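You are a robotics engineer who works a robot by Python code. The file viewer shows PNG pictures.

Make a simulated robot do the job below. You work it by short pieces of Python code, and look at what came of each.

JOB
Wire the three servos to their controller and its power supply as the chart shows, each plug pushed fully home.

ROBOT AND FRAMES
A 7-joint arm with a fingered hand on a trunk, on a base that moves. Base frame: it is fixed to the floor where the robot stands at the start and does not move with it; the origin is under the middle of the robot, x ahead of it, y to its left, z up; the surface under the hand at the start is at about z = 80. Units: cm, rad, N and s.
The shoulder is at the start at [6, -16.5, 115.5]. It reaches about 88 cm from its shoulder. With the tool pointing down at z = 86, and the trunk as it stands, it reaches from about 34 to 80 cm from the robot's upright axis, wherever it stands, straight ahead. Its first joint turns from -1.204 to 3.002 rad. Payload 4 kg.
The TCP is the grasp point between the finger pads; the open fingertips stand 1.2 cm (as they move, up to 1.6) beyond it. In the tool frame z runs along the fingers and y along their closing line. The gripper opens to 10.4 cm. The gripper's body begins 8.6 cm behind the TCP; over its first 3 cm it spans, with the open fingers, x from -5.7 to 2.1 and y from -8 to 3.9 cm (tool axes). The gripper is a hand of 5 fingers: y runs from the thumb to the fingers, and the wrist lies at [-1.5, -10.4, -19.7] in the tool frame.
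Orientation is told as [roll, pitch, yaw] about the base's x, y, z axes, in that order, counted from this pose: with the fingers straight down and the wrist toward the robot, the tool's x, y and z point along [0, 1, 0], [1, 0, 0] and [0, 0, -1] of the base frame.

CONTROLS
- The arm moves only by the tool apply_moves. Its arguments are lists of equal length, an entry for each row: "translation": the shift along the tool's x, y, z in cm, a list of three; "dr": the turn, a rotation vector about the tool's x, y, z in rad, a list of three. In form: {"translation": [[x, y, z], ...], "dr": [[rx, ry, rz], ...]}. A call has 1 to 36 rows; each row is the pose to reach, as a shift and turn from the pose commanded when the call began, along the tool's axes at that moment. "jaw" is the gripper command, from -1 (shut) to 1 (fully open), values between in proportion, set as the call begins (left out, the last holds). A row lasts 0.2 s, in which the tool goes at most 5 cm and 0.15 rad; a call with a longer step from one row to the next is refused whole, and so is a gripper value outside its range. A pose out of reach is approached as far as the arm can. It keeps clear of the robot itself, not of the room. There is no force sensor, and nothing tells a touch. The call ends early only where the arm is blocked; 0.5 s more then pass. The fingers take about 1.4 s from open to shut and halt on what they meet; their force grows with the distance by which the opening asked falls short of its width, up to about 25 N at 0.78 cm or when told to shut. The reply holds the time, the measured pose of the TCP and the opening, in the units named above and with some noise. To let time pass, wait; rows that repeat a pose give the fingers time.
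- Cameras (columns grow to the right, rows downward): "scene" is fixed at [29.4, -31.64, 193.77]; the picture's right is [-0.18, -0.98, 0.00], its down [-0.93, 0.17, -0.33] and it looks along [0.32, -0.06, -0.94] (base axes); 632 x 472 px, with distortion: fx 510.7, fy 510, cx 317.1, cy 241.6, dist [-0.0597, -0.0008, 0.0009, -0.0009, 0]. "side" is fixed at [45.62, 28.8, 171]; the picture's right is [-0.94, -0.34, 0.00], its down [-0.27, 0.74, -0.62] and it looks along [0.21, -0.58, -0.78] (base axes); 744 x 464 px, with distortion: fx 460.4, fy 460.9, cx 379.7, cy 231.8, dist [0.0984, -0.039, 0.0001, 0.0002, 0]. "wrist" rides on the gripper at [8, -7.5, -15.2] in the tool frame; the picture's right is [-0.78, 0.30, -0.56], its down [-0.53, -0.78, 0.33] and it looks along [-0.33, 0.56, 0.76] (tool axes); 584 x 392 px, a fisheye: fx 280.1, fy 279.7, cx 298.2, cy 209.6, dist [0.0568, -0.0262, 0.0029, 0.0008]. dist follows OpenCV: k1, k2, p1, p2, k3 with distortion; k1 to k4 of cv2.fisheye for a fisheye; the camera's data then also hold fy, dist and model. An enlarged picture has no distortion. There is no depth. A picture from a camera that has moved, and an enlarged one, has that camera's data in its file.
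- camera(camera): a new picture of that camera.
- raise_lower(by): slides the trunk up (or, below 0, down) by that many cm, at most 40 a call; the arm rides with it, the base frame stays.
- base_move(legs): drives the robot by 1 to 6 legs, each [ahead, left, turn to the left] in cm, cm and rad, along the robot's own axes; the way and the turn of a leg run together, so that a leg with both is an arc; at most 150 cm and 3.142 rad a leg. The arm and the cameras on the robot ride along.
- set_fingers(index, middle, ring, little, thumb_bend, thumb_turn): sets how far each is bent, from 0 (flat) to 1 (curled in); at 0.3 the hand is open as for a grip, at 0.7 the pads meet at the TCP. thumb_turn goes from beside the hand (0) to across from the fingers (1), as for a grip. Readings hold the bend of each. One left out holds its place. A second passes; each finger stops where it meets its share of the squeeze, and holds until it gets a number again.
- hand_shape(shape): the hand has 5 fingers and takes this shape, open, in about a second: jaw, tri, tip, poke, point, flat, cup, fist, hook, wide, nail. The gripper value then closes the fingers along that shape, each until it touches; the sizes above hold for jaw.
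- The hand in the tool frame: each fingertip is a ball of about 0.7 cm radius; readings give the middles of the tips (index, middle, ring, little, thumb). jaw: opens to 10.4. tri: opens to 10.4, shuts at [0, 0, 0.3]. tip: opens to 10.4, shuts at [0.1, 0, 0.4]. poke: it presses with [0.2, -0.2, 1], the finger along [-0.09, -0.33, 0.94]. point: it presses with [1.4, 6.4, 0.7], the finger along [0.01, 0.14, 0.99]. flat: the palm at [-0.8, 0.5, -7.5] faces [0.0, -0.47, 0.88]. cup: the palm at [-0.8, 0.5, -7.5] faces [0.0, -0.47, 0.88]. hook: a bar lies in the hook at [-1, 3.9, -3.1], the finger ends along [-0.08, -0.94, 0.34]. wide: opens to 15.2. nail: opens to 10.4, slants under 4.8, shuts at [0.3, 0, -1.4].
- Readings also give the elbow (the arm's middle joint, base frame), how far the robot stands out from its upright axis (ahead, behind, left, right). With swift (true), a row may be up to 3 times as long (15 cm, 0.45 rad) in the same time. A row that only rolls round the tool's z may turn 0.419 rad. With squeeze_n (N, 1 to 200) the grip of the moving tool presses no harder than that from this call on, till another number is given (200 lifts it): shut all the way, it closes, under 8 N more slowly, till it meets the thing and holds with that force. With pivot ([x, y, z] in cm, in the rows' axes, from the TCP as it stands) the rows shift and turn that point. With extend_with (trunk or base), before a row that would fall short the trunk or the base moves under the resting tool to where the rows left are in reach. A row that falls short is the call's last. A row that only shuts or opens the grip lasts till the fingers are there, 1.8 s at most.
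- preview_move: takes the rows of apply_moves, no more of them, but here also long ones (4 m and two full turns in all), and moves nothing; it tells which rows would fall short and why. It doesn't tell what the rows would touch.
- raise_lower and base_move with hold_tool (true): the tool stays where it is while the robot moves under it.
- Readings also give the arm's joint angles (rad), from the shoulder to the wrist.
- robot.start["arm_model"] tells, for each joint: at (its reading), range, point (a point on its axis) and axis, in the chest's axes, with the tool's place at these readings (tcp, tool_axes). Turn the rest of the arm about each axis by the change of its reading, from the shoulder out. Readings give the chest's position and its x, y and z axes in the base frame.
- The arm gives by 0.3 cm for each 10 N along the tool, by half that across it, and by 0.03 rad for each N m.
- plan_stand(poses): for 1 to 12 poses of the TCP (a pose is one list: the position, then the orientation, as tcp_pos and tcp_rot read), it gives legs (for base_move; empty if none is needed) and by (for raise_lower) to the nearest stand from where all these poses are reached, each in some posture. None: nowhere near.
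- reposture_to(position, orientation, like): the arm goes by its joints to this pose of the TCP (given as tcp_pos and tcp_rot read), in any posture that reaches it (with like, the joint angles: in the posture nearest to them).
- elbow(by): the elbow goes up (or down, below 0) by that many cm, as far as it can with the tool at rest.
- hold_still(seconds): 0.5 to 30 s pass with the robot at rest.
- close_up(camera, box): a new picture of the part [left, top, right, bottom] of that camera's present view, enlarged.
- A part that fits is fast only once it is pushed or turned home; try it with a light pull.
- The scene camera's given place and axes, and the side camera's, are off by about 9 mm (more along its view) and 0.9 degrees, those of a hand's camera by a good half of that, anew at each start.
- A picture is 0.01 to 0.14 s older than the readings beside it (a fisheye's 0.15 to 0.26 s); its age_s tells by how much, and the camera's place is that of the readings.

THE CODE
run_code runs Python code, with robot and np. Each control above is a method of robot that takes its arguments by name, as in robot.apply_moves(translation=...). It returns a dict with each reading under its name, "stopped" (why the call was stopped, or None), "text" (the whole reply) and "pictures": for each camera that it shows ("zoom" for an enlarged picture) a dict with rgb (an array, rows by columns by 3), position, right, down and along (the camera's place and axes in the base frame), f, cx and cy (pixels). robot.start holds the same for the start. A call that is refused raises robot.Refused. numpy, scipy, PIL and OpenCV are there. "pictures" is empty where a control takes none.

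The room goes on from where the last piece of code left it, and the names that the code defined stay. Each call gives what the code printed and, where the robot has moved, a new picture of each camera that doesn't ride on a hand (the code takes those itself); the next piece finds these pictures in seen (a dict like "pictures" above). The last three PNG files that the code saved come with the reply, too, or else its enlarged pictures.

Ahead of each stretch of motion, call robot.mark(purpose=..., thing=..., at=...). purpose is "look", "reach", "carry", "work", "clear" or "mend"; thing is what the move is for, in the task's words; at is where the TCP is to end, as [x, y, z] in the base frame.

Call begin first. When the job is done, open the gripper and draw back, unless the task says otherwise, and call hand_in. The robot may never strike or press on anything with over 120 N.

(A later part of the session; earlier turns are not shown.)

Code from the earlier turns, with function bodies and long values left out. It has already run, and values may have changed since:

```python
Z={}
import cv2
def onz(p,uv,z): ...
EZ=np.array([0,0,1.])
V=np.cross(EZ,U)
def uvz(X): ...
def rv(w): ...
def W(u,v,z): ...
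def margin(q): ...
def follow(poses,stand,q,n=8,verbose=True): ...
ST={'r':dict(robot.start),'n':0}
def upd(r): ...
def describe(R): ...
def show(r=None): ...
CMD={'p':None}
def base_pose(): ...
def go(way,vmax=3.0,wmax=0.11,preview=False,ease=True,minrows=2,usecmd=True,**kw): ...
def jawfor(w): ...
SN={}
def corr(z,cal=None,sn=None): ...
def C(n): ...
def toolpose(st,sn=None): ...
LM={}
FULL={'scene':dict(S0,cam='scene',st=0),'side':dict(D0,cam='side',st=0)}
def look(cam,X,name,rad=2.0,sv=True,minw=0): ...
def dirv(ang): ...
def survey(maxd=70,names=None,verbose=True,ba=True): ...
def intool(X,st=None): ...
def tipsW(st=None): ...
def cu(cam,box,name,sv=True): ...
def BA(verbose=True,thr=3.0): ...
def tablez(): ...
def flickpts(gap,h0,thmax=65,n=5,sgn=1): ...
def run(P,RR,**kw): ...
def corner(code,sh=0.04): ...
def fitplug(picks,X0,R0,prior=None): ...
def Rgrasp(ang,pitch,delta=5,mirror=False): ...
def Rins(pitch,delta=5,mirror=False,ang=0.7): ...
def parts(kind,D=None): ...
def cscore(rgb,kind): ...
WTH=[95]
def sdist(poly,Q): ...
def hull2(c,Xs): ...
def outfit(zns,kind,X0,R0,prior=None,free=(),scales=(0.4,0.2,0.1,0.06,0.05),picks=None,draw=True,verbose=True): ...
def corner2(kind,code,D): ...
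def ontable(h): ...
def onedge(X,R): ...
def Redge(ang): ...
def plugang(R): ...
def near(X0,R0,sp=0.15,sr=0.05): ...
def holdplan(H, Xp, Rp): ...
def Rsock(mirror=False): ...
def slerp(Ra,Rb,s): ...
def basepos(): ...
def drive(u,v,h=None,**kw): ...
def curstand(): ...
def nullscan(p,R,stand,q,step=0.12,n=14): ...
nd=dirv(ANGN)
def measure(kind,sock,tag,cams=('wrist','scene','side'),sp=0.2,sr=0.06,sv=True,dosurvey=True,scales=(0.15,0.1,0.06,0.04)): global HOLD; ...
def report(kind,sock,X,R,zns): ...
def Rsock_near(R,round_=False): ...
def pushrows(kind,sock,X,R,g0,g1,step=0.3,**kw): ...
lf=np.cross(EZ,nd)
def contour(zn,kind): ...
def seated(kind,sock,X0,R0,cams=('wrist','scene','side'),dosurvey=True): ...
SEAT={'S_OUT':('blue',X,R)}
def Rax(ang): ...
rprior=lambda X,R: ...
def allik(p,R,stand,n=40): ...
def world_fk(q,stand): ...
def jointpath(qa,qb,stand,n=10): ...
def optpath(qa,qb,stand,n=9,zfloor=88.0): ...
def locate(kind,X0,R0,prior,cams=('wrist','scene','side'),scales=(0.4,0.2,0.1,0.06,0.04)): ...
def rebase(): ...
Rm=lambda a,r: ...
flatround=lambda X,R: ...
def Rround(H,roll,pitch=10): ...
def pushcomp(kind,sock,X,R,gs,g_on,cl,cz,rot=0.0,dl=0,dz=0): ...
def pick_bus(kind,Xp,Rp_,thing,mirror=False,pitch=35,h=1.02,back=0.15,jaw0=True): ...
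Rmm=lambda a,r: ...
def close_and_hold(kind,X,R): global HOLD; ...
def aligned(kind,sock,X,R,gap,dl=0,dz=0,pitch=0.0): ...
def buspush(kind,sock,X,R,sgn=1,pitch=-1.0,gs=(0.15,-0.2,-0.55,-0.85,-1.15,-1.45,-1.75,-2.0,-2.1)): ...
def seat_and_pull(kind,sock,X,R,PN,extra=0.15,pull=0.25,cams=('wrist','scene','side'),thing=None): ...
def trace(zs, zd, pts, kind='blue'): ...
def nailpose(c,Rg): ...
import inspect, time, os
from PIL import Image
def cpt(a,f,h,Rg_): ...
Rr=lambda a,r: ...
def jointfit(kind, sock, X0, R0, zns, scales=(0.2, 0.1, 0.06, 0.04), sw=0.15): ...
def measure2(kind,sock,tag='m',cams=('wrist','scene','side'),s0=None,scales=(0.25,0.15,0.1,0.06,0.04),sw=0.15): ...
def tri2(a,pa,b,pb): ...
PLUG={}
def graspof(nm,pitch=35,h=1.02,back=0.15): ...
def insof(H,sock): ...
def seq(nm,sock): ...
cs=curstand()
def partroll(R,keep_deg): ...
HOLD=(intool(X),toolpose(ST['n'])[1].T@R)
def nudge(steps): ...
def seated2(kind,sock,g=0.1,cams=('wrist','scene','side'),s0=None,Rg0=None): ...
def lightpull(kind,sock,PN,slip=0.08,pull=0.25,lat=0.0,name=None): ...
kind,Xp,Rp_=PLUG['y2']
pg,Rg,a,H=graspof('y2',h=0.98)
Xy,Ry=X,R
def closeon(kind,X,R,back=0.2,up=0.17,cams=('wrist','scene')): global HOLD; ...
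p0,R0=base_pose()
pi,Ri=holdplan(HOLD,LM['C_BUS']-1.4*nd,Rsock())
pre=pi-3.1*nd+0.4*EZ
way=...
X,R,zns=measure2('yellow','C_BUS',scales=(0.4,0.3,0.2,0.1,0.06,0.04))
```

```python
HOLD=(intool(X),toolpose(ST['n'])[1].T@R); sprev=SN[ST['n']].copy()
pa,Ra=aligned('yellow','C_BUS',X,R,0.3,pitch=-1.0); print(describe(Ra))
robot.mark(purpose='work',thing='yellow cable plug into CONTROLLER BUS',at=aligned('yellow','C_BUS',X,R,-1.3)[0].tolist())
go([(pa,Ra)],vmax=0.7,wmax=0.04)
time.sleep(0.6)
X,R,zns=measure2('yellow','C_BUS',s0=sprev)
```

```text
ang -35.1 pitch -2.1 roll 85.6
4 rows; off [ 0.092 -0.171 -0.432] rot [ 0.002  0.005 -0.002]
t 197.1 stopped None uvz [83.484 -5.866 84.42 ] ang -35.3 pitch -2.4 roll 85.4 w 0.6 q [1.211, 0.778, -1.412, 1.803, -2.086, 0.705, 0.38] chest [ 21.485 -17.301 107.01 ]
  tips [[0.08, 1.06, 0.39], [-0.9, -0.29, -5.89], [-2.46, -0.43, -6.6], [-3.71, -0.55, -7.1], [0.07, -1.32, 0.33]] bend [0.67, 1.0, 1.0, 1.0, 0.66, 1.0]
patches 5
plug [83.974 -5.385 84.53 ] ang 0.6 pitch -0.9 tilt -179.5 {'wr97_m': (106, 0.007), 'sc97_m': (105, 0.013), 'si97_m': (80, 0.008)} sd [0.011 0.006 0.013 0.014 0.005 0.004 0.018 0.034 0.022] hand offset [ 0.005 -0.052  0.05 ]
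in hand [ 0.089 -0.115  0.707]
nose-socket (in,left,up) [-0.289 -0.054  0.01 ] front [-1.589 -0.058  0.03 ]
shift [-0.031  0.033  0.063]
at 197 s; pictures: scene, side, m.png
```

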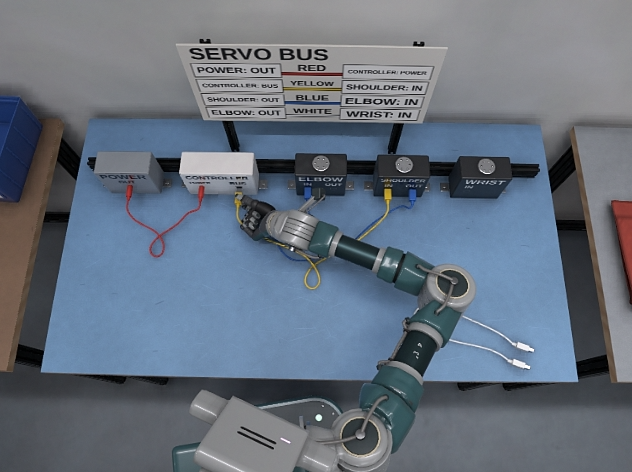

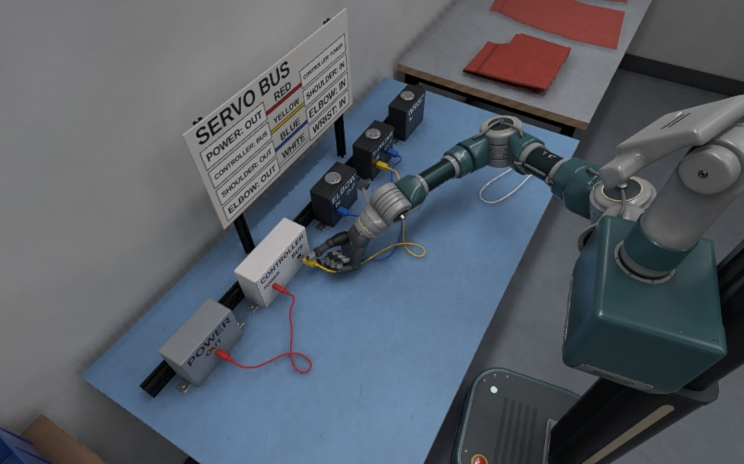

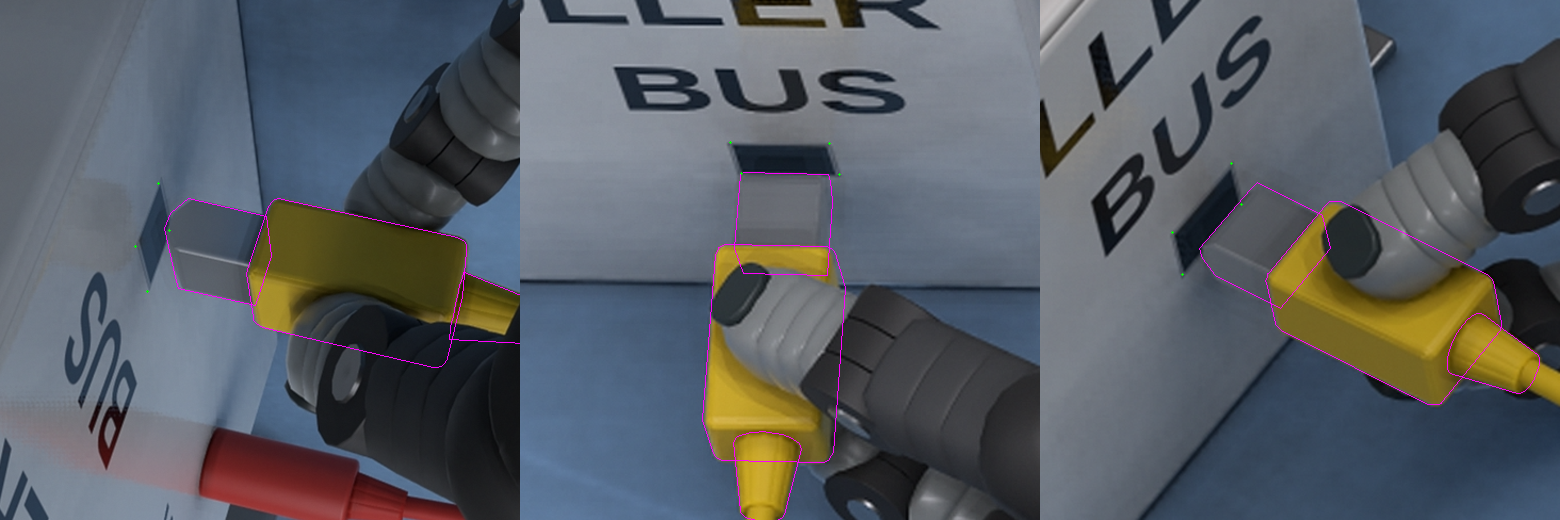

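```python
HOLD=(intool(X),toolpose(ST['n'])[1].T@R); sprev=SN[ST['n']].copy()
def buspush2(kind,sock,X,R,kl=0.6,ku=1.2,kr=9,pitch=-1.0,gs=(0.15,-0.2,-0.55,-0.85,-1.15,-1.45,-1.75,-2.0,-2.1)):
    P=[];RR=[]
    for g in gs:
        o=np.interp(-g,[0.6,1.25,1.95,2.2],[0,0.22,0.26,0.32]); p,Rr=aligned(kind,sock,X,R,g,kl*o,ku*o,pitch)
        dR=rv(lf*np.radians(kr*o)); c=p+Rr@HOLD[0]; P.append(c+dR@(p-c)); RR.append(dR@Rr)
    return np.array(P),np.array(RR)
P,RR=buspush2('yellow','C_BUS',X,R,kl=0.5,ku=1.0); PN=aligned('yellow','C_BUS',X,R,-1.3,pitch=-1.0)
run(P,RR); time.sleep(0.6)
X,R=seated2('yellow','C_BUS',0.15,s0=sprev)
```

```text
9 rows; off [-0.387 -0.303 -0.59 ] rot [-0.002  0.014  0.002]
t 199.4 stopped None uvz [85.39  -5.764 84.58 ] ang -35.3 pitch -4.6 roll 82.0 w 0.48 q [1.267, 0.742, -1.436, 1.7, -1.92, 0.721, 0.272] chest [ 21.32  -17.343 106.74 ]
  tips [[0.07, 0.98, 0.52], [-0.91, -0.34, -5.88], [-2.5, -0.48, -6.47], [-3.72, -0.62, -6.92], [-0.12, -1.15, 0.21]] bend [0.66, 1.0, 1.0, 1.0, 0.66, 1.0]
plug [85.586 -5.294 84.467] ang -0.8 pitch 0.6 tilt 177.5 {'wr98_C_BUS': (70, 0.005), 'sc98_C_BUS': (80, 0.009), 'si98_C_BUS': (57, 0.007)} sd [0.011 0.01  0.016 0.019 0.008 0.006 0.029 0.121 0.068] hand offset [-0.068 -0.031 -0.048]
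in hand [-0.069  0.007  0.566]
nose-socket (in,left,up) [ 1.322 -0.041  0.018] front [ 0.022 -0.013  0.004]
tips in plug [[-0.042 -0.16  -0.97 ]
 [-0.094 -0.208  1.19 ]]
at 199 s; pictures: scene, side, m.png
```

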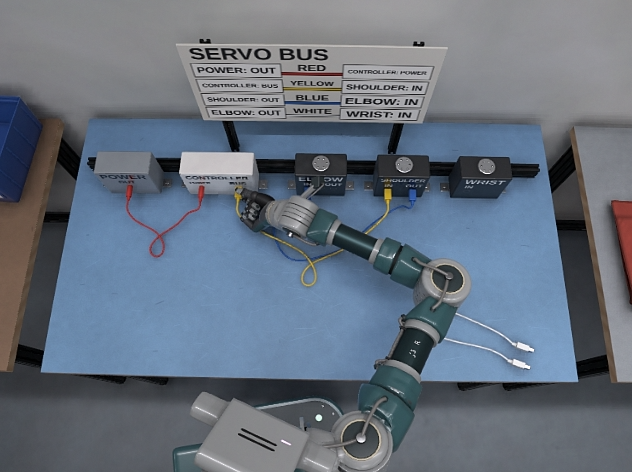

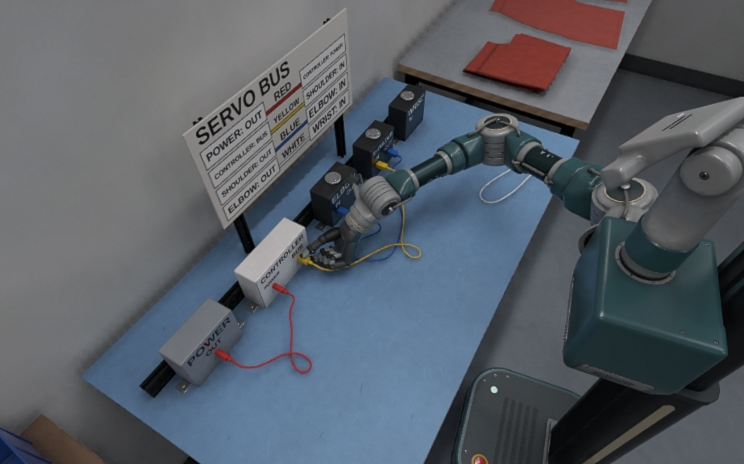

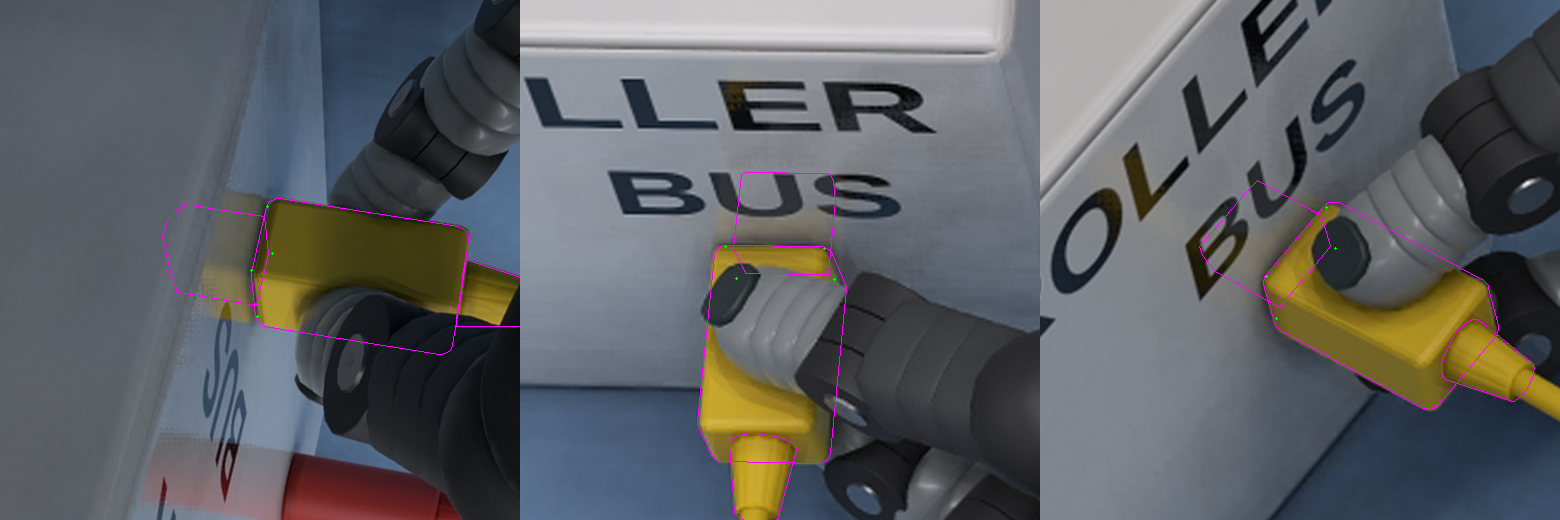

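```python
X,R=lightpull('yellow','C_BUS',PN,slip=0.06,name='CONTROLLER BUS'); SEAT['C_BUS']=('yellow',X,R)
os.replace('m.png','m1.png')
for nm in ('w1','w2'):
    kind,Xp,Rp_=PLUG[nm]
    X,R=locate('white',Xp,Rp_,onedge,cams=('scene',),scales=(0.4,0.2,0.1,0.06,0.04)); PLUG[nm]=('white',X,R); os.remove('fit.png')
look('scene',W(66,-42,80.3),'s_right',32)
```

```text
3 rows; off [ 0.235 -0.158 -0.381] rot [-0.003  0.009 -0.001]
t 200.5 stopped None uvz [85.026 -5.775 84.51 ] ang -35.5 pitch -3.3 roll 83.6 w 0.45 q [1.255, 0.756, -1.435, 1.738, -1.993, 0.71, 0.321] chest [ 21.565 -17.448 106.65 ]
  tips [[0.29, 1.03, 0.51], [-0.93, -0.14, -6.05], [-2.48, -0.4, -6.63], [-3.65, -0.54, -7.13], [0.19, -1.19, 0.33]] bend [0.66, 1.0, 1.0, 1.0, 0.66, 1.0]
plug [85.57  -5.308 84.52 ] ang -0.2 pitch -0.1 tilt 179.2 {'wr99_C_BUS': (63, 0.004), 'sc99_C_BUS': (78, 0.011), 'si99_C_BUS': (51, 0.005)} sd [0.012 0.012 0.017 0.02  0.008 0.007 0.033 0.126 0.071] hand offset [ 0.079 -0.048  0.003]
in hand [ 0.081 -0.078  0.685]
nose-socket (in,left,up) [ 1.308 -0.029  0.031] front [ 0.008 -0.014  0.034]
tips in plug [[-0.048 -0.312 -1.097]
 [-0.002 -0.304  1.132]]
plug [ 51.078 -70.743  80.832] ang -108.8 pitch 0.1 wide tilt 89.7 {'sc99_loc': (250, 0.005)} sd [0.009 0.022 0.04  0.016 0.011 0.006] {}
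plug [ 47.315 -69.454  80.832] ang -109.0 pitch 0.0 wide tilt 89.6 {'sc99_loc': (246, 0.005)} sd [0.009 0.021 0.04  0.016 0.011 0.006] {}
at 200 s; pictures: scene, side, m1.png, s_right.png
```

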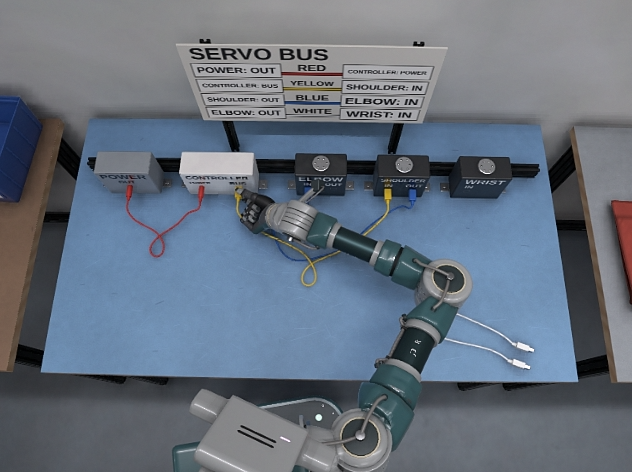

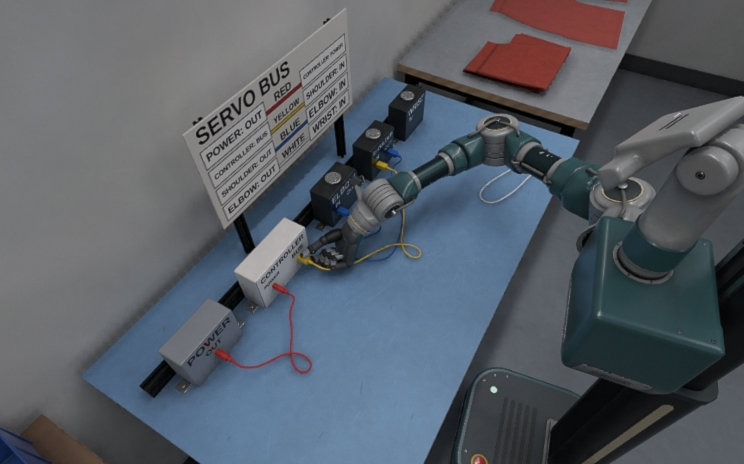

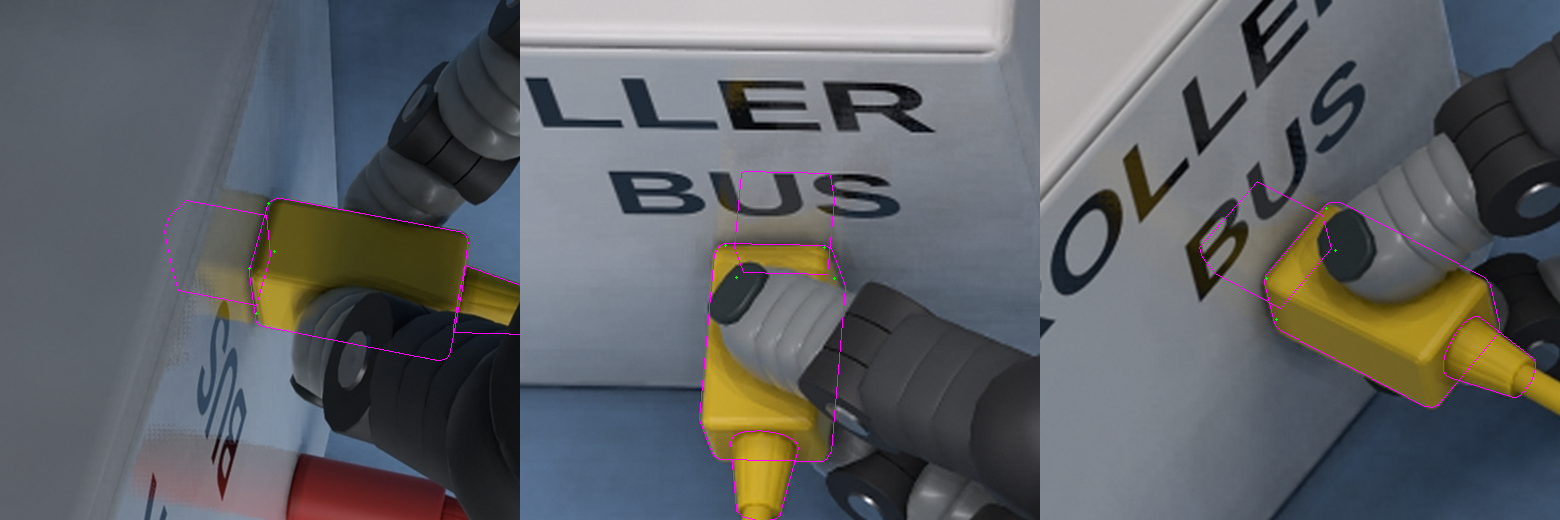

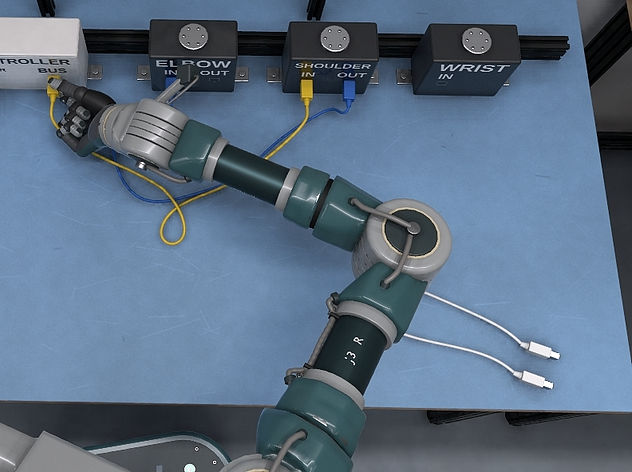

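```python
PLUG['w2d']=('white',W(52,-62.7,80.83),Redge(-132))
keys=[('w1',)+graspof('w1')[:2],('E_OUT',)+insof(graspof('w1')[3],'E_OUT')[:2],('w2d',)+graspof('w2d')[:2],('W_IN',)+insof(graspof('w1')[3],'W_IN')[:2]]
t0=time.time()
for st in ((21,-35,107,cs[3]),(21,-35,118,cs[3]),(21,-45,112,cs[3])):
    print('--',st)
    for nm,p,R in keys:
        for q in allik(p,R,st,n=14)[:3]: print(nm,q.round(2),'m %.2f'%margin(q).min(),'elbow',uvz(world_fk(q,st)[2][3]).round(0))
print(time.time()-t0)
```

```text
-- (21, -35, 107, np.float64(0.18923827745415325))
w1 [-0.75  2.1   0.08  1.94  2.12 -1.63 -2.01] m 0.38 elbow [ 48. -76. 118.]
w1 [-0.74  2.2   0.    1.94 -0.96  1.54  1.07] m 0.37 elbow [ 49. -74. 120.]
w1 [ 1.74 -0.29  2.12  1.94  0.58  1.2  -0.38] m 0.11 elbow [ 60. -36. 112.]
E_OUT [ 1.15  0.85 -1.32  1.74 -1.94  0.71  0.13] m 0.77 elbow [ 56. -70.  98.]
E_OUT [ 1.67  0.82 -2.02  1.74  1.3  -0.36 -2.79] m 0.21 elbow [ 58. -68. 109.]
w2d [-0.89  2.08  0.28  1.85  2.4  -1.56 -1.72] m 0.26 elbow [ 49. -76. 116.]
w2d [ 1.82 -0.25  2.22  1.85  0.67  1.49 -0.03] m 0.15 elbow [ 60. -37. 114.]
w2d [ 1.39  1.35 -1.71  1.85 -1.    1.88  1.7 ] m 0.12 elbow [ 45. -80. 105.]
W_IN [ 0.48  1.28 -0.52  1.47 -1.17  0.96 -0.96] m 1.05 elbow [ 42. -80.  98.]
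W_IN [ 0.92  1.38 -1.11  1.47 -0.94  0.82 -1.06] m 1.05 elbow [ 43. -81. 103.]
W_IN [ 1.74  0.1   2.1   1.47 -1.2  -1.64  0.76] m 0.37 elbow [ 63. -49. 112.]
-- (21, -35, 118, np.float64(0.18923827745415325))
w1 [ 1.15  1.3  -1.77  1.77 -1.42  1.84  1.25] m 0.17 elbow [ 46. -80. 113.]
w1 [ 1.4  -0.29  2.08  1.77  0.87  1.22 -0.39] m 0.11 elbow [ 60. -36. 112.]
E_OUT [ 0.83  0.74 -1.14  1.58 -2.06  0.63 -0.05] m 0.80 elbow [ 53. -67. 101.]
E_OUT [ 0.36  0.    0.03  1.58  0.58 -1.33  2.37] m 0.41 elbow [ 43. -47.  87.]
E_OUT [ 1.57  0.66 -2.26  1.58  0.44 -0.11 -1.92] m 0.31 elbow [ 61. -64. 117.]
w2d [ 1.11  1.22 -1.68  1.68 -1.14  1.71  1.56] m 0.30 elbow [ 47. -78. 112.]
w2d [ 1.02  1.23 -1.57  1.69  1.98 -1.73 -1.57] m 0.27 elbow [ 47. -78. 111.]
w2d [ 1.5  -0.25  2.19  1.68  0.92  1.48 -0.04] m 0.15 elbow [ 61. -37. 114.]
W_IN [ 0.71  1.24 -1.08  1.3  -0.84  0.72 -1.31] m 1.22 elbow [ 45. -79. 109.]
W_IN [ 0.32  1.07 -0.41  1.3  -1.26  0.93 -1.15] m 1.08 elbow [ 42. -77. 102.]
W_IN [ 0.24  0.89 -0.09  1.3   1.61 -1.12  2.03] m 0.89 elbow [ 42. -74.  98.]
-- (21, -45, 112, np.float64(0.18923827745415325))
w1 [ 1.41  1.16 -1.9   1.95 -1.19  1.84  1.55] m 0.17 elbow [ 50. -87. 109.]
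w1 [ 1.36  1.17 -1.84  1.95  1.94 -1.86 -1.58] m 0.15 elbow [ 50. -87. 109.]
E_OUT [ 1.59  0.51 -2.07  1.57  0.91 -0.33 -2.3 ] m 0.49 elbow [ 63. -69. 112.]
E_OUT [ 0.48 -0.14 -0.1   1.57  0.4  -1.37  2.55] m 0.26 elbow [ 46. -52.  83.]
w2d [ 1.3   1.1  -1.74  1.85 -0.99  1.66  1.85] m 0.35 elbow [ 51. -86. 107.]
w2d [ 1.18  1.1  -1.58  1.85  2.11 -1.71 -1.26] m 0.30 elbow [ 51. -86. 106.]
W_IN [ 0.86  1.23 -1.13  1.59 -1.23  0.63 -0.78] m 0.92 elbow [ 46. -89. 104.]
W_IN [ 0.3   0.65  0.06  1.59  1.24 -1.32  2.36] m 0.64 elbow [ 43. -78.  87.]
W_IN [ 0.8   1.22 -1.05  1.59  1.88 -0.66  2.37] m 0.63 elbow [ 46. -89. 104.]
6.719494581222534
at 200 s; pictures: none, as the robot has not moved
```

```python
print({k:v for k,v in ST['r'].items() if 'out' in k or 'stand' in k or 'elbow' in k})
cu('scene',[380,330,632,472],'s_leg'); cu('side',[420,180,744,464],'d_leg')
c=corr(FULL['scene'])
```

```text
{'elbow': [48.3, -59.67, 99.12], "joints allow a turn about the tool's z of": [4.189, -0.698], 'stands out': [66.6, 24.0, 24.0, 45.7]}
at 200 s; pictures: s_leg.png, d_leg.png
```

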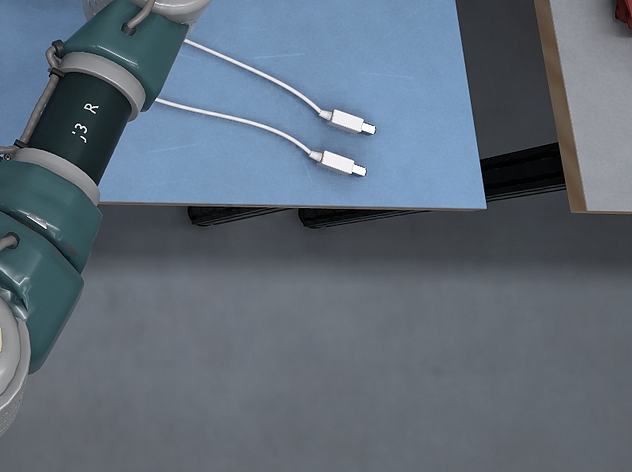

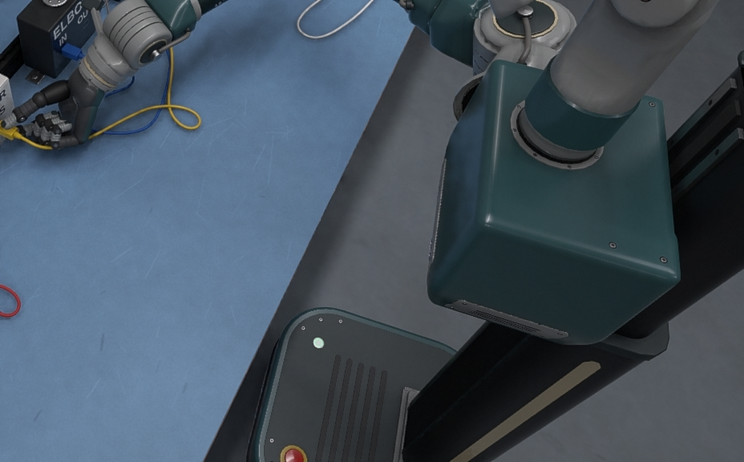

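```python
for q in ((190,222),(303,226),(188,208)): print(uvz(onz(C('s_leg'),q,0.0)))
st=(21,-38,114,cs[3]); qn=np.array(ST['r']['joint angles'])
p0,R0=base_pose(); sh=(st[1]-curstand()[1])*V+(st[2]-curstand()[2])*EZ
pg,Rg,a,H=graspof('w1'); pi,Ri,pre=insof(H,'E_OUT')
Sq=[('out',p0+sh-3*R0[:,2]-2*nd+2*EZ,R0),('a',W(72,-40,97),Rmm(-15,45)),('b',W(62,-58,93),Rmm(-60,8)),('pre',pg-5*Rg[:,2],Rg),('w1',pg,Rg),('lift',pg+3*EZ,Rg),
    ('m0',W(58,-62,87),Rmm(-75,0)),('m1',W(68,-48,88),Rmm(-30,15)),('m2',W(75,-36,90),Rmm(-3,58)),('pre',pre,Ri),('E_OUT',pi+0.6*nd,Ri),('out',pi-3*Ri[:,2]-3*nd+3*EZ,Ri)]
q=follow(Sq,st,qn)
pg2,Rg2,a2,H2=graspof('w2d'); pi2,Ri2,pre2=insof(H2,'W_IN')
q=follow([('a',W(72,-42,92),Rmm(-20,40)),('b',W(61,-55,90),Rmm(-80,5)),('pre',pg2-5*Rg2[:,2],Rg2),('w2',pg2,Rg2),('lift',pg2+3*EZ,Rg2),('m0',W(58,-62,87),Rmm(-85,0)),('m1',W(68,-62,88),Rmm(-30,15)),('m2',W(75,-62,89),Rmm(-3,58)),('pre',pre2,Ri2),('W_IN',pi2+0.6*nd,Ri2)],st,q)
```

```text
[ 46.999 -77.235   0.   ]
[ 46.862 -94.532   0.   ]
[ 49.073 -77.066   0.   ]
out      [ 1.16  0.85 -1.28  1.9  -2.03  0.81  0.34] err 0.00 worst 0.00 margin 0.61 j4 elbow z 105
a        [ 1.88  0.77 -1.85  2.2  -1.84  1.56  0.73] err 0.00 worst 0.00 margin 0.31 j4 elbow z 121
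b        [ 1.98  0.77 -2.24  2.08 -1.31  1.89  1.12] err 0.00 worst 0.00 margin 0.12 j6 elbow z 123
pre      [ 1.48  1.26 -1.92  1.91 -1.21  1.93  1.44] err 0.00 worst 0.00 margin 0.07 j6 elbow z 112
w1       [ 1.29  1.3  -1.83  1.87 -1.33  1.89  1.36] err 0.00 worst 0.00 margin 0.12 j6 elbow z 111
lift     [ 1.38  1.33 -1.83  1.92 -1.29  1.95  1.39] err 0.00 worst 0.00 margin 0.06 j6 elbow z 112
m0       [ 1.75  0.89 -2.21  1.99 -1.3   1.91  1.22] err 0.00 worst 0.00 margin 0.09 j6 elbow z 117
m1       [ 1.85  0.53 -2.2   2.06 -1.65  1.74  0.91] err 0.00 worst 0.00 margin 0.27 j6 elbow z 121
m2       [ 1.46  0.87 -1.65  2.13 -2.16  1.29  0.51] err 0.00 worst 0.00 margin 0.38 j4 elbow z 112
pre      [ 0.93  0.77 -1.24  1.76 -2.2   0.7   0.23] err 0.00 worst 0.00 margin 0.67 j5 elbow z 99
E_OUT    [ 1.    0.72 -1.28  1.61 -2.07  0.65  0.1 ] err 0.00 worst 0.00 margin 0.79 j5 elbow z 100
out      [ 0.91  0.86 -1.17  1.88 -2.16  0.76  0.22] err 0.00 worst 0.00 margin 0.64 j4 elbow z 100
a        [ 1.79  0.73 -1.93  2.16 -1.91  1.59  0.82] err 0.00 worst 0.00 margin 0.35 j4 elbow z 119
b        [ 1.82  0.7  -2.17  1.87 -1.12  1.86  1.33] err 0.00 worst 0.00 margin 0.15 j6 elbow z 120
pre      [ 1.4   1.18 -1.79  1.78 -0.98  1.77  1.73] err 0.00 worst 0.00 margin 0.23 j6 elbow z 111
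w2       [ 1.22  1.22 -1.71  1.79 -1.07  1.73  1.68] err 0.00 worst 0.00 margin 0.28 j6 elbow z 109
lift     [ 1.3   1.26 -1.72  1.83 -1.03  1.77  1.72] err 0.00 worst 0.00 margin 0.24 j6 elbow z 111
m0       [ 1.72  0.92 -2.16  1.91 -1.22  1.92  1.29] err 0.00 worst 0.00 margin 0.09 j6 elbow z 116
m1       [ 1.74  1.07 -2.09  2.21 -2.01  1.87  0.6 ] err 0.00 worst 0.00 margin 0.13 j6 elbow z 116
m2       [ 0.93  1.58 -1.17  2.09 -1.9   0.93 -0.24] err 0.00 worst 0.00 margin 0.43 j4 elbow z 114
pre      [ 0.59  1.35 -0.92  1.57 -1.    0.66 -1.07] err 0.00 worst 0.00 margin 0.94 j4 elbow z 107
W_IN     [ 0.64  1.23 -0.88  1.42 -1.08  0.76 -1.06] err 0.00 worst 0.00 margin 1.10 j4 elbow z 105
at 200 s; pictures: none, as the robot has not moved
```

```python
look('scene',W(77,-12,82),'s_b',10); look('side',W(77,-12,82),'d_b',10)
```

```text
at 200 s; pictures: s_b.png, d_b.png
```

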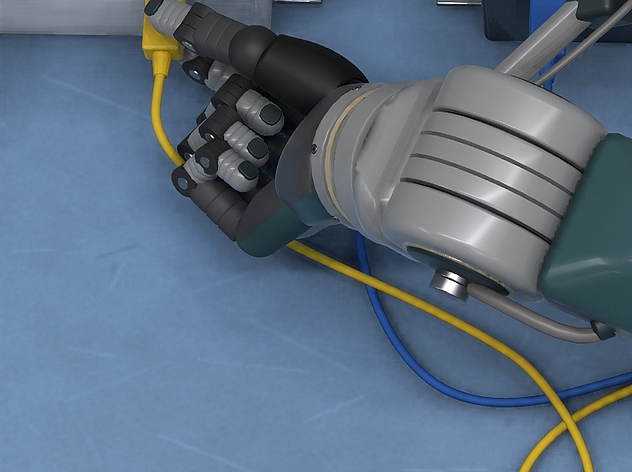

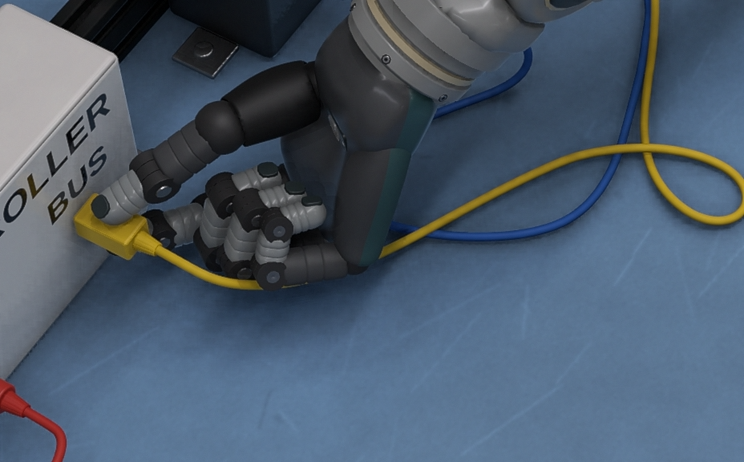

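```python
p0,R0=base_pose(); p0=p0+0.25*nd
wo=[(p0-2.6*R0[:,2]-0.3*nd+0.4*EZ,R0),(p0-4.2*R0[:,2]-2.2*nd+3.0*EZ,slerp(R0,Rmm(-5,60),0.3))]
robot.mark(purpose='clear',thing='yellow cable plug in CONTROLLER BUS',at=wo[-1][0].tolist())
run(np.array([p0]),np.array([R0]),jaw=jawfor(2.6))
go(wo,vmax=2.2,wmax=0.1,jaw=jawfor(2.4))
robot.mark(purpose='reach',thing='first plug of the white cable',at=pg.tolist())
r=upd(robot.raise_lower(by=7.5)); CMD['p']=None; show(r)
drive(21.0,-36.5)
time.sleep(0.6); survey()
X,R=seated('yellow','C_BUS',LM['C_BUS']-1.4*nd,Rsock(),cams=('scene','side'))
```

```text
1 rows; off [ 0.137 -0.364 -0.411] rot [-0.003  0.008  0.002]
t 201.2 stopped None uvz [85.178 -5.979 84.48 ] ang -35.3 pitch -3.3 roll 83.7 w 1.01 q [1.255, 0.756, -1.435, 1.733, -1.986, 0.709, 0.311] chest [ 21.429 -17.383 106.71 ]
  tips [[0.37, 1.24, 0.59], [-0.93, -0.14, -6.05], [-2.48, -0.4, -6.63], [-3.65, -0.54, -7.13], [0.21, -1.57, 0.31]] bend [0.64, 1.0, 1.0, 1.0, 0.65, 1.0]
6 rows; off [ 0.156 -0.327 -0.457] rot [-0.     0.005 -0.   ]
t 202.8 stopped None uvz [80.592 -9.383 87.8  ] ang -36.5 pitch 2.6 roll 76.9 w 2.49 q [1.346, 0.852, -1.44, 1.962, -2.047, 0.956, 0.442] chest [ 21.402 -17.45  107.21 ]
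  tips [[-0.01, 1.82, 0.42], [-0.78, -0.36, -4.84], [-2.5, -0.65, -5.44], [-3.62, -0.83, -6.2], [0.0, -1.95, 0.31]] bend [0.6, 0.93, 0.95, 0.96, 0.61, 1.0]
t 204.3 stopped None uvz [80.739 -9.354 95.38 ] ang -36.7 pitch 2.5 roll 76.9 w 2.49 q [1.349, 0.85, -1.442, 1.962, -2.046, 0.958, 0.443] chest [ 21.441 -17.544 114.6  ]
  tips [[-0.01, 1.82, 0.42], [-0.78, -0.36, -4.84], [-2.5, -0.65, -5.44], [-3.62, -0.83, -6.2], [0.0, -1.95, 0.31]] bend [0.6, 0.93, 0.95, 0.96, 0.61, 1.0]
t 206.5 stopped None uvz [ 80.4   -28.932  95.47 ] ang -37.0 pitch 2.6 roll 77.0 w 2.49 q [1.349, 0.852, -1.44, 1.963, -2.046, 0.956, 0.442] chest [ 21.227 -36.822 114.57 ]
  tips [[-0.01, 1.82, 0.42], [-0.78, -0.36, -4.84], [-2.5, -0.65, -5.44], [-3.62, -0.83, -6.2], [0.0, -1.95, 0.31]] bend [0.6, 0.93, 0.95, 0.96, 0.61, 1.0]
[13.56, -39.89, -0.006] [ 21.041 -36.502   0.   ]
[('L_E_IN', 0.35, -0.16, 0.98), ('T_E_IN', 0.35, -0.15, 0.97), ('L_E_OUT', 0.31, -0.14, 0.98), ('T_E_OUT', 0.3, -0.14, 0.98), ('L_S_IN', 0.22, -0.06, 0.98), ('T_S_IN', 0.23, -0.06, 0.98), ('CH0', 0.38, -0.11, 0.98), ('CH1', 0.34, -0.09, 0.98), ('CH2', 0.4, -0.09, 0.98), ('CH4', 0.34, -0.07, 0.97), ('CH6', 0.26, -0.04, 0.99), ('G56_-38', 0.15, -0.03, 0.89), ('G65_-30', 0.16, -0.02, 0.79), ('G65_-38', 0.16, -0.01, 0.72)]
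obs 529 rms 0.24 wrist [ 0.087 -0.109 -1.545 -0.006  0.009  0.001] sd [0.018 0.019 0.022] state [ 0.006  0.206 -0.034 -0.     0.001  0.002] table z 80.00 outliers []
plug [85.586 -5.272 84.499] ang 1.6 pitch -2.6 wide tilt -175.8 {'sc103_C_BUS': (108, 0.007), 'si103_C_BUS': (83, 0.01)} sd [0.011 0.011 0.031 0.016 0.017 0.007] {}
nose-socket (in,left,up) [ 1.319  0.092 -0.107] front [ 0.021  0.067 -0.047]
at 207 s; pictures: scene, side, m.png
```

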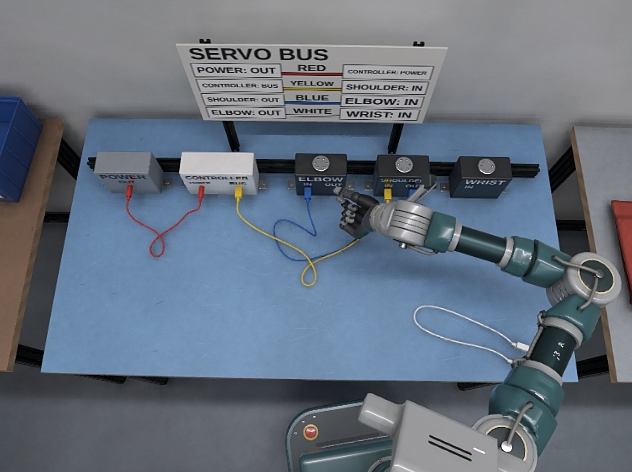

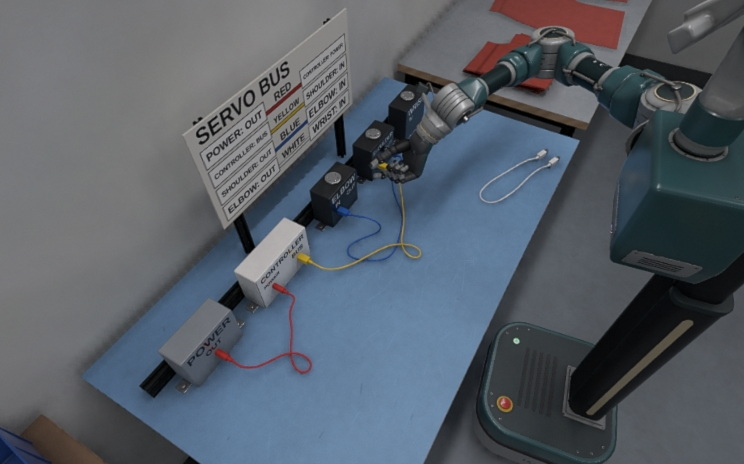

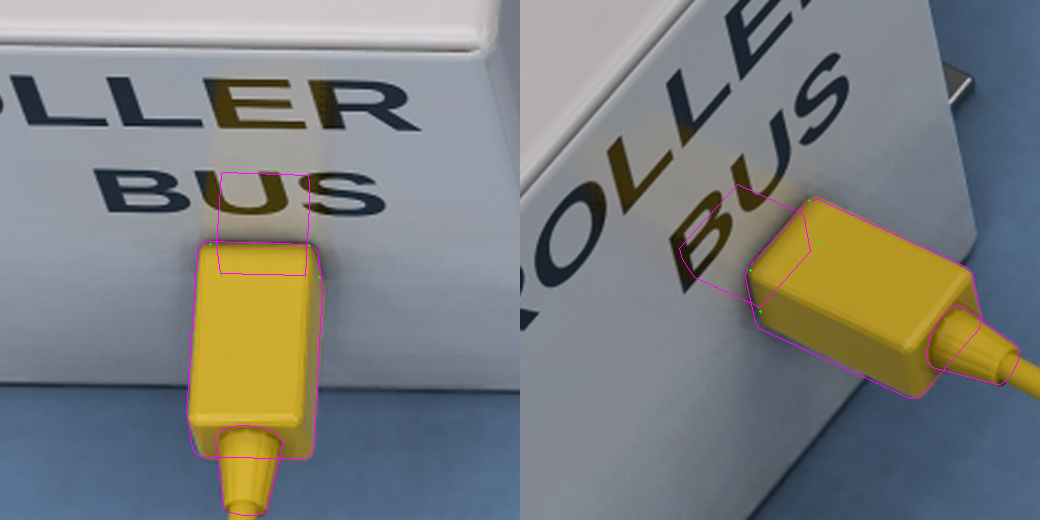

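```python
rebase()
pg,Rg,a,H=graspof('w1',h=1.0); pg=pg+0.08*dirv(a+90)
way=[(W(72,-42,95),Rmm(-20,42)),(W(60,-59,91),Rmm(-72,8)),(pg-5.5*Rg[:,2]+0.9*EZ,Rg),(pg-2.3*Rg[:,2]+0.3*EZ,Rg)]
go(way+[(pg,Rg)],vmax=3.6,wmax=0.13,preview=True);
```

```text
24 rows; every row is in reach
fingertips at the last pose, as now bent (base frame): [[34.9, -78.3, 81.0], [39.0, -76.7, 84.6], [40.2, -75.3, 84.2], [41.0, -74.3, 84.1], [38.2, -80.4, 80.8]]
at 207 s; pictures: scene, side
```

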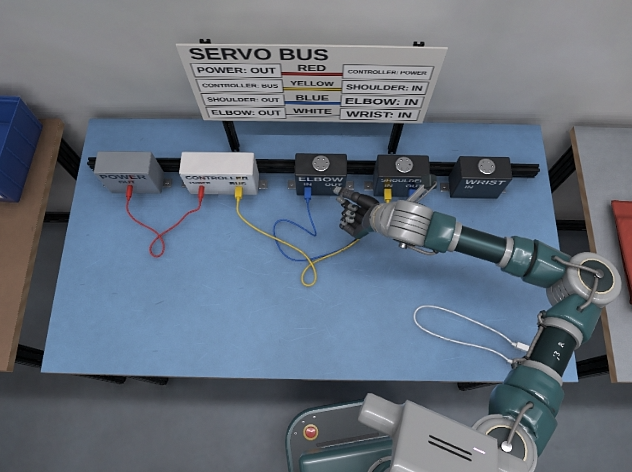

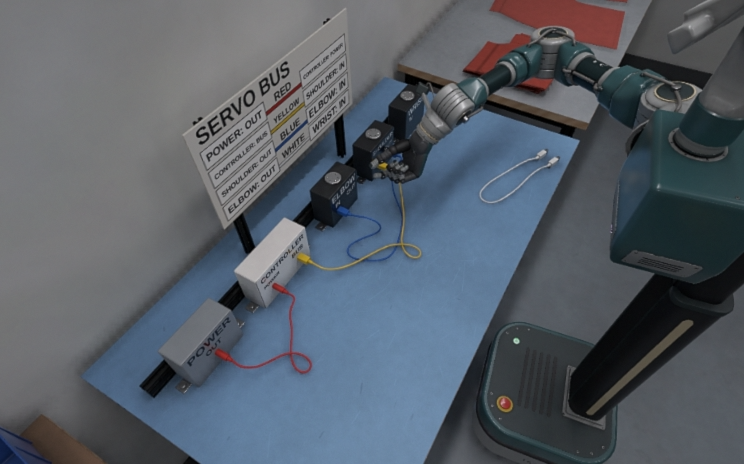

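```python
robot.mark(purpose='reach',thing='first plug of the white cable',at=pg.tolist())
go(way,vmax=3.6,wmax=0.13)
time.sleep(0.6); survey()
kind,Xp,Rp_=PLUG['w1']
X,R=locate('white',Xp,Rp_,onedge,cams=('wrist',),scales=(0.4,0.3,0.2,0.1,0.06,0.04)); print(uvz(X-Xp)); print('tips in plug',(tipsW()[[0,4]]-X)@R)
```

```text
23 rows; off [ 0.105 -0.358 -0.073] rot [ 0.001  0.001 -0.003]
t 211.5 stopped None uvz [ 51.99  -69.545  83.35 ] ang -108.9 pitch 35.0 roll -4.2 w 2.49 q [1.703, 1.258, -2.26, 1.885, -1.237, 1.817, 1.335] chest [ 21.087 -36.992 114.59 ]
  tips [[-0.01, 1.82, 0.42], [-0.78, -0.36, -4.84], [-2.5, -0.65, -5.44], [-3.62, -0.83, -6.2], [0.0, -1.95, 0.31]] bend [0.6, 0.93, 0.95, 0.96, 0.61, 1.0]
[]
plug [ 50.638 -70.968  80.832] ang -119.5 pitch 0.1 wide tilt 89.9 {'wr104_loc': (113, 0.028)} sd [0.025 0.015 0.039 0.018 0.02  0.011] {}
[-0.44  -0.225 -0.   ]
tips in plug [[-1.425  2.301  1.324]
 [-1.981  2.131 -2.403]]
at 212 s; pictures: scene, side, fit.png
```

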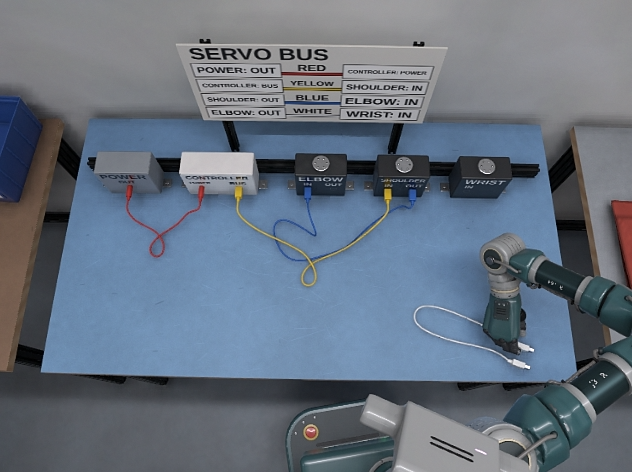

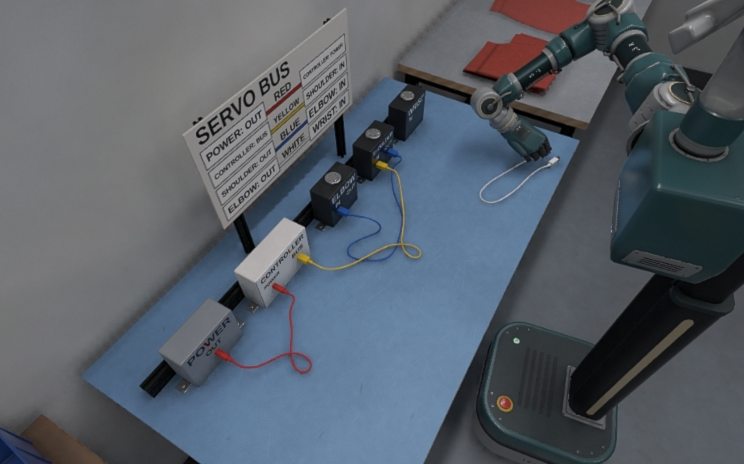

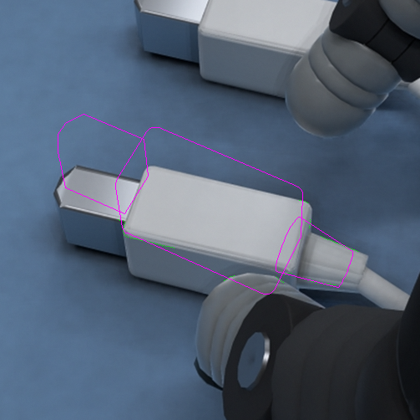

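```python
im=Z['wr104_loc']['rgb']; s=im.shape[0]/420*3.4/3.8
print(im.shape)
WTH[0]=45
mk=cscore(im,'white'); Image.fromarray(np.hstack([im,np.repeat((mk*255).astype('uint8')[...,None],3,2)])).save('mask.png')
X,R=outfit(['wr104_loc'],'white',Xp,Rp_,prior=onedge,scales=(0.3,0.2,0.1,0.06,0.04)); print(uvz(X-Xp)); print('tips in plug',(tipsW()[[0,4]]-X)@R)
```

```text
(584, 584, 3)
plug [ 50.649 -70.97   80.832] ang -119.4 pitch 0.1 wide tilt 89.9 {'wr104_loc': (127, 0.032)} sd [0.026 0.016 0.039 0.018 0.02  0.011] {}
[-0.429 -0.228 -0.001]
tips in plug [[-1.424  2.302  1.33 ]
 [-1.971  2.131 -2.398]]
at 212 s; pictures: mask.png, fit.png
```

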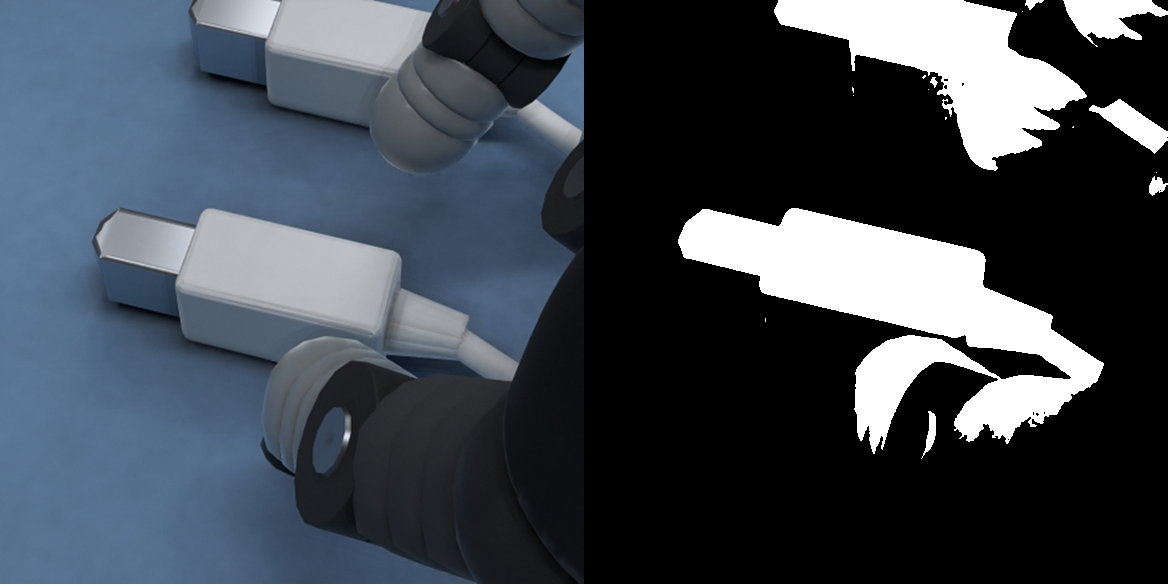

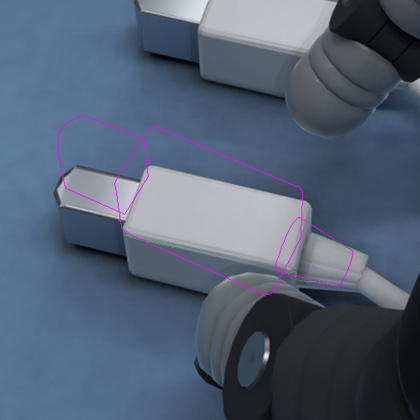

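```python
a_=cv2.GaussianBlur(im.astype(np.float32),(0,0),2.0)+3
for nm,(x,y) in dict(side=(220,320),side2=(200,325),side3=(250,340),top=(290,260),table=(300,200),table2=(100,450),shadow=(220,355),shadow2=(430,275),blade_side=(140,290),finger=(300,370),finger2=(420,130)).items():
    r,g,b=a_[y,x]; print(nm,a_[y,x].round(0),'r/b %.2f g/b %.2f'%(r/b,g/b))
for zn in ('sc80_loc','si80_loc'):
    a2=Z[zn]['rgb'].astype(float)+3; print(zn,(a2[20:60,-60:-20].mean((0,1))).round(0))
```

```text
side [ 84.  97. 113.] r/b 0.74 g/b 0.86
side2 [ 83.  96. 112.] r/b 0.74 g/b 0.86
side3 [ 83.  97. 114.] r/b 0.73 g/b 0.86
top [187. 191. 197.] r/b 0.95 g/b 0.97
table [ 82. 104. 132.] r/b 0.62 g/b 0.79
table2 [ 89. 116. 148.] r/b 0.60 g/b 0.78
shadow [46. 57. 71.] r/b 0.64 g/b 0.80
shadow2 [ 62.  80. 102.] r/b 0.61 g/b 0.78
blade_side [52. 72. 95.] r/b 0.55 g/b 0.76
finger [ 99. 104. 108.] r/b 0.92 g/b 0.96
finger2 [87. 92. 98.] r/b 0.89 g/b 0.94
sc80_loc [124. 157. 193.]
si80_loc [106. 136. 167.]
at 212 s; pictures: none, as the robot has not moved
```

```python
_cscore0=cscore
WR=[0.69]
def cscore(rgb,kind):
    if kind!='white': return _cscore0(rgb,kind)
    a=cv2.GaussianBlur(rgb.astype(np.float32),(0,0),1.3)+3; r,g,b=a[...,0],a[...,1],a[...,2]
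    return (r/b>WR[0])&(r>WTH[0])&(r<1.3*b)
WTH[0]=60
mk=cscore(im,'white'); Image.fromarray(np.hstack([im,np.repeat((mk*255).astype('uint8')[...,None],3,2)])).save('mask.png')
X,R=outfit(['wr104_loc'],'white',Xp,Rp_,prior=onedge,scales=(0.3,0.2,0.1,0.06,0.04)); print(uvz(X-Xp)); print('tips in plug',(tipsW()[[0,4]]-X)@R)
```

```text
plug [ 51.145 -70.848  80.83 ] ang -108.5 pitch 0.2 wide tilt 90.1 {'wr104_loc': (200, 0.004)} sd [0.022 0.011 0.038 0.015 0.017 0.009] {}
[ 0.067 -0.105 -0.002]
tips in plug [[-1.369  2.311  1.462]
 [-1.206  2.126 -2.302]]
at 212 s; pictures: mask.png, fit.png
```

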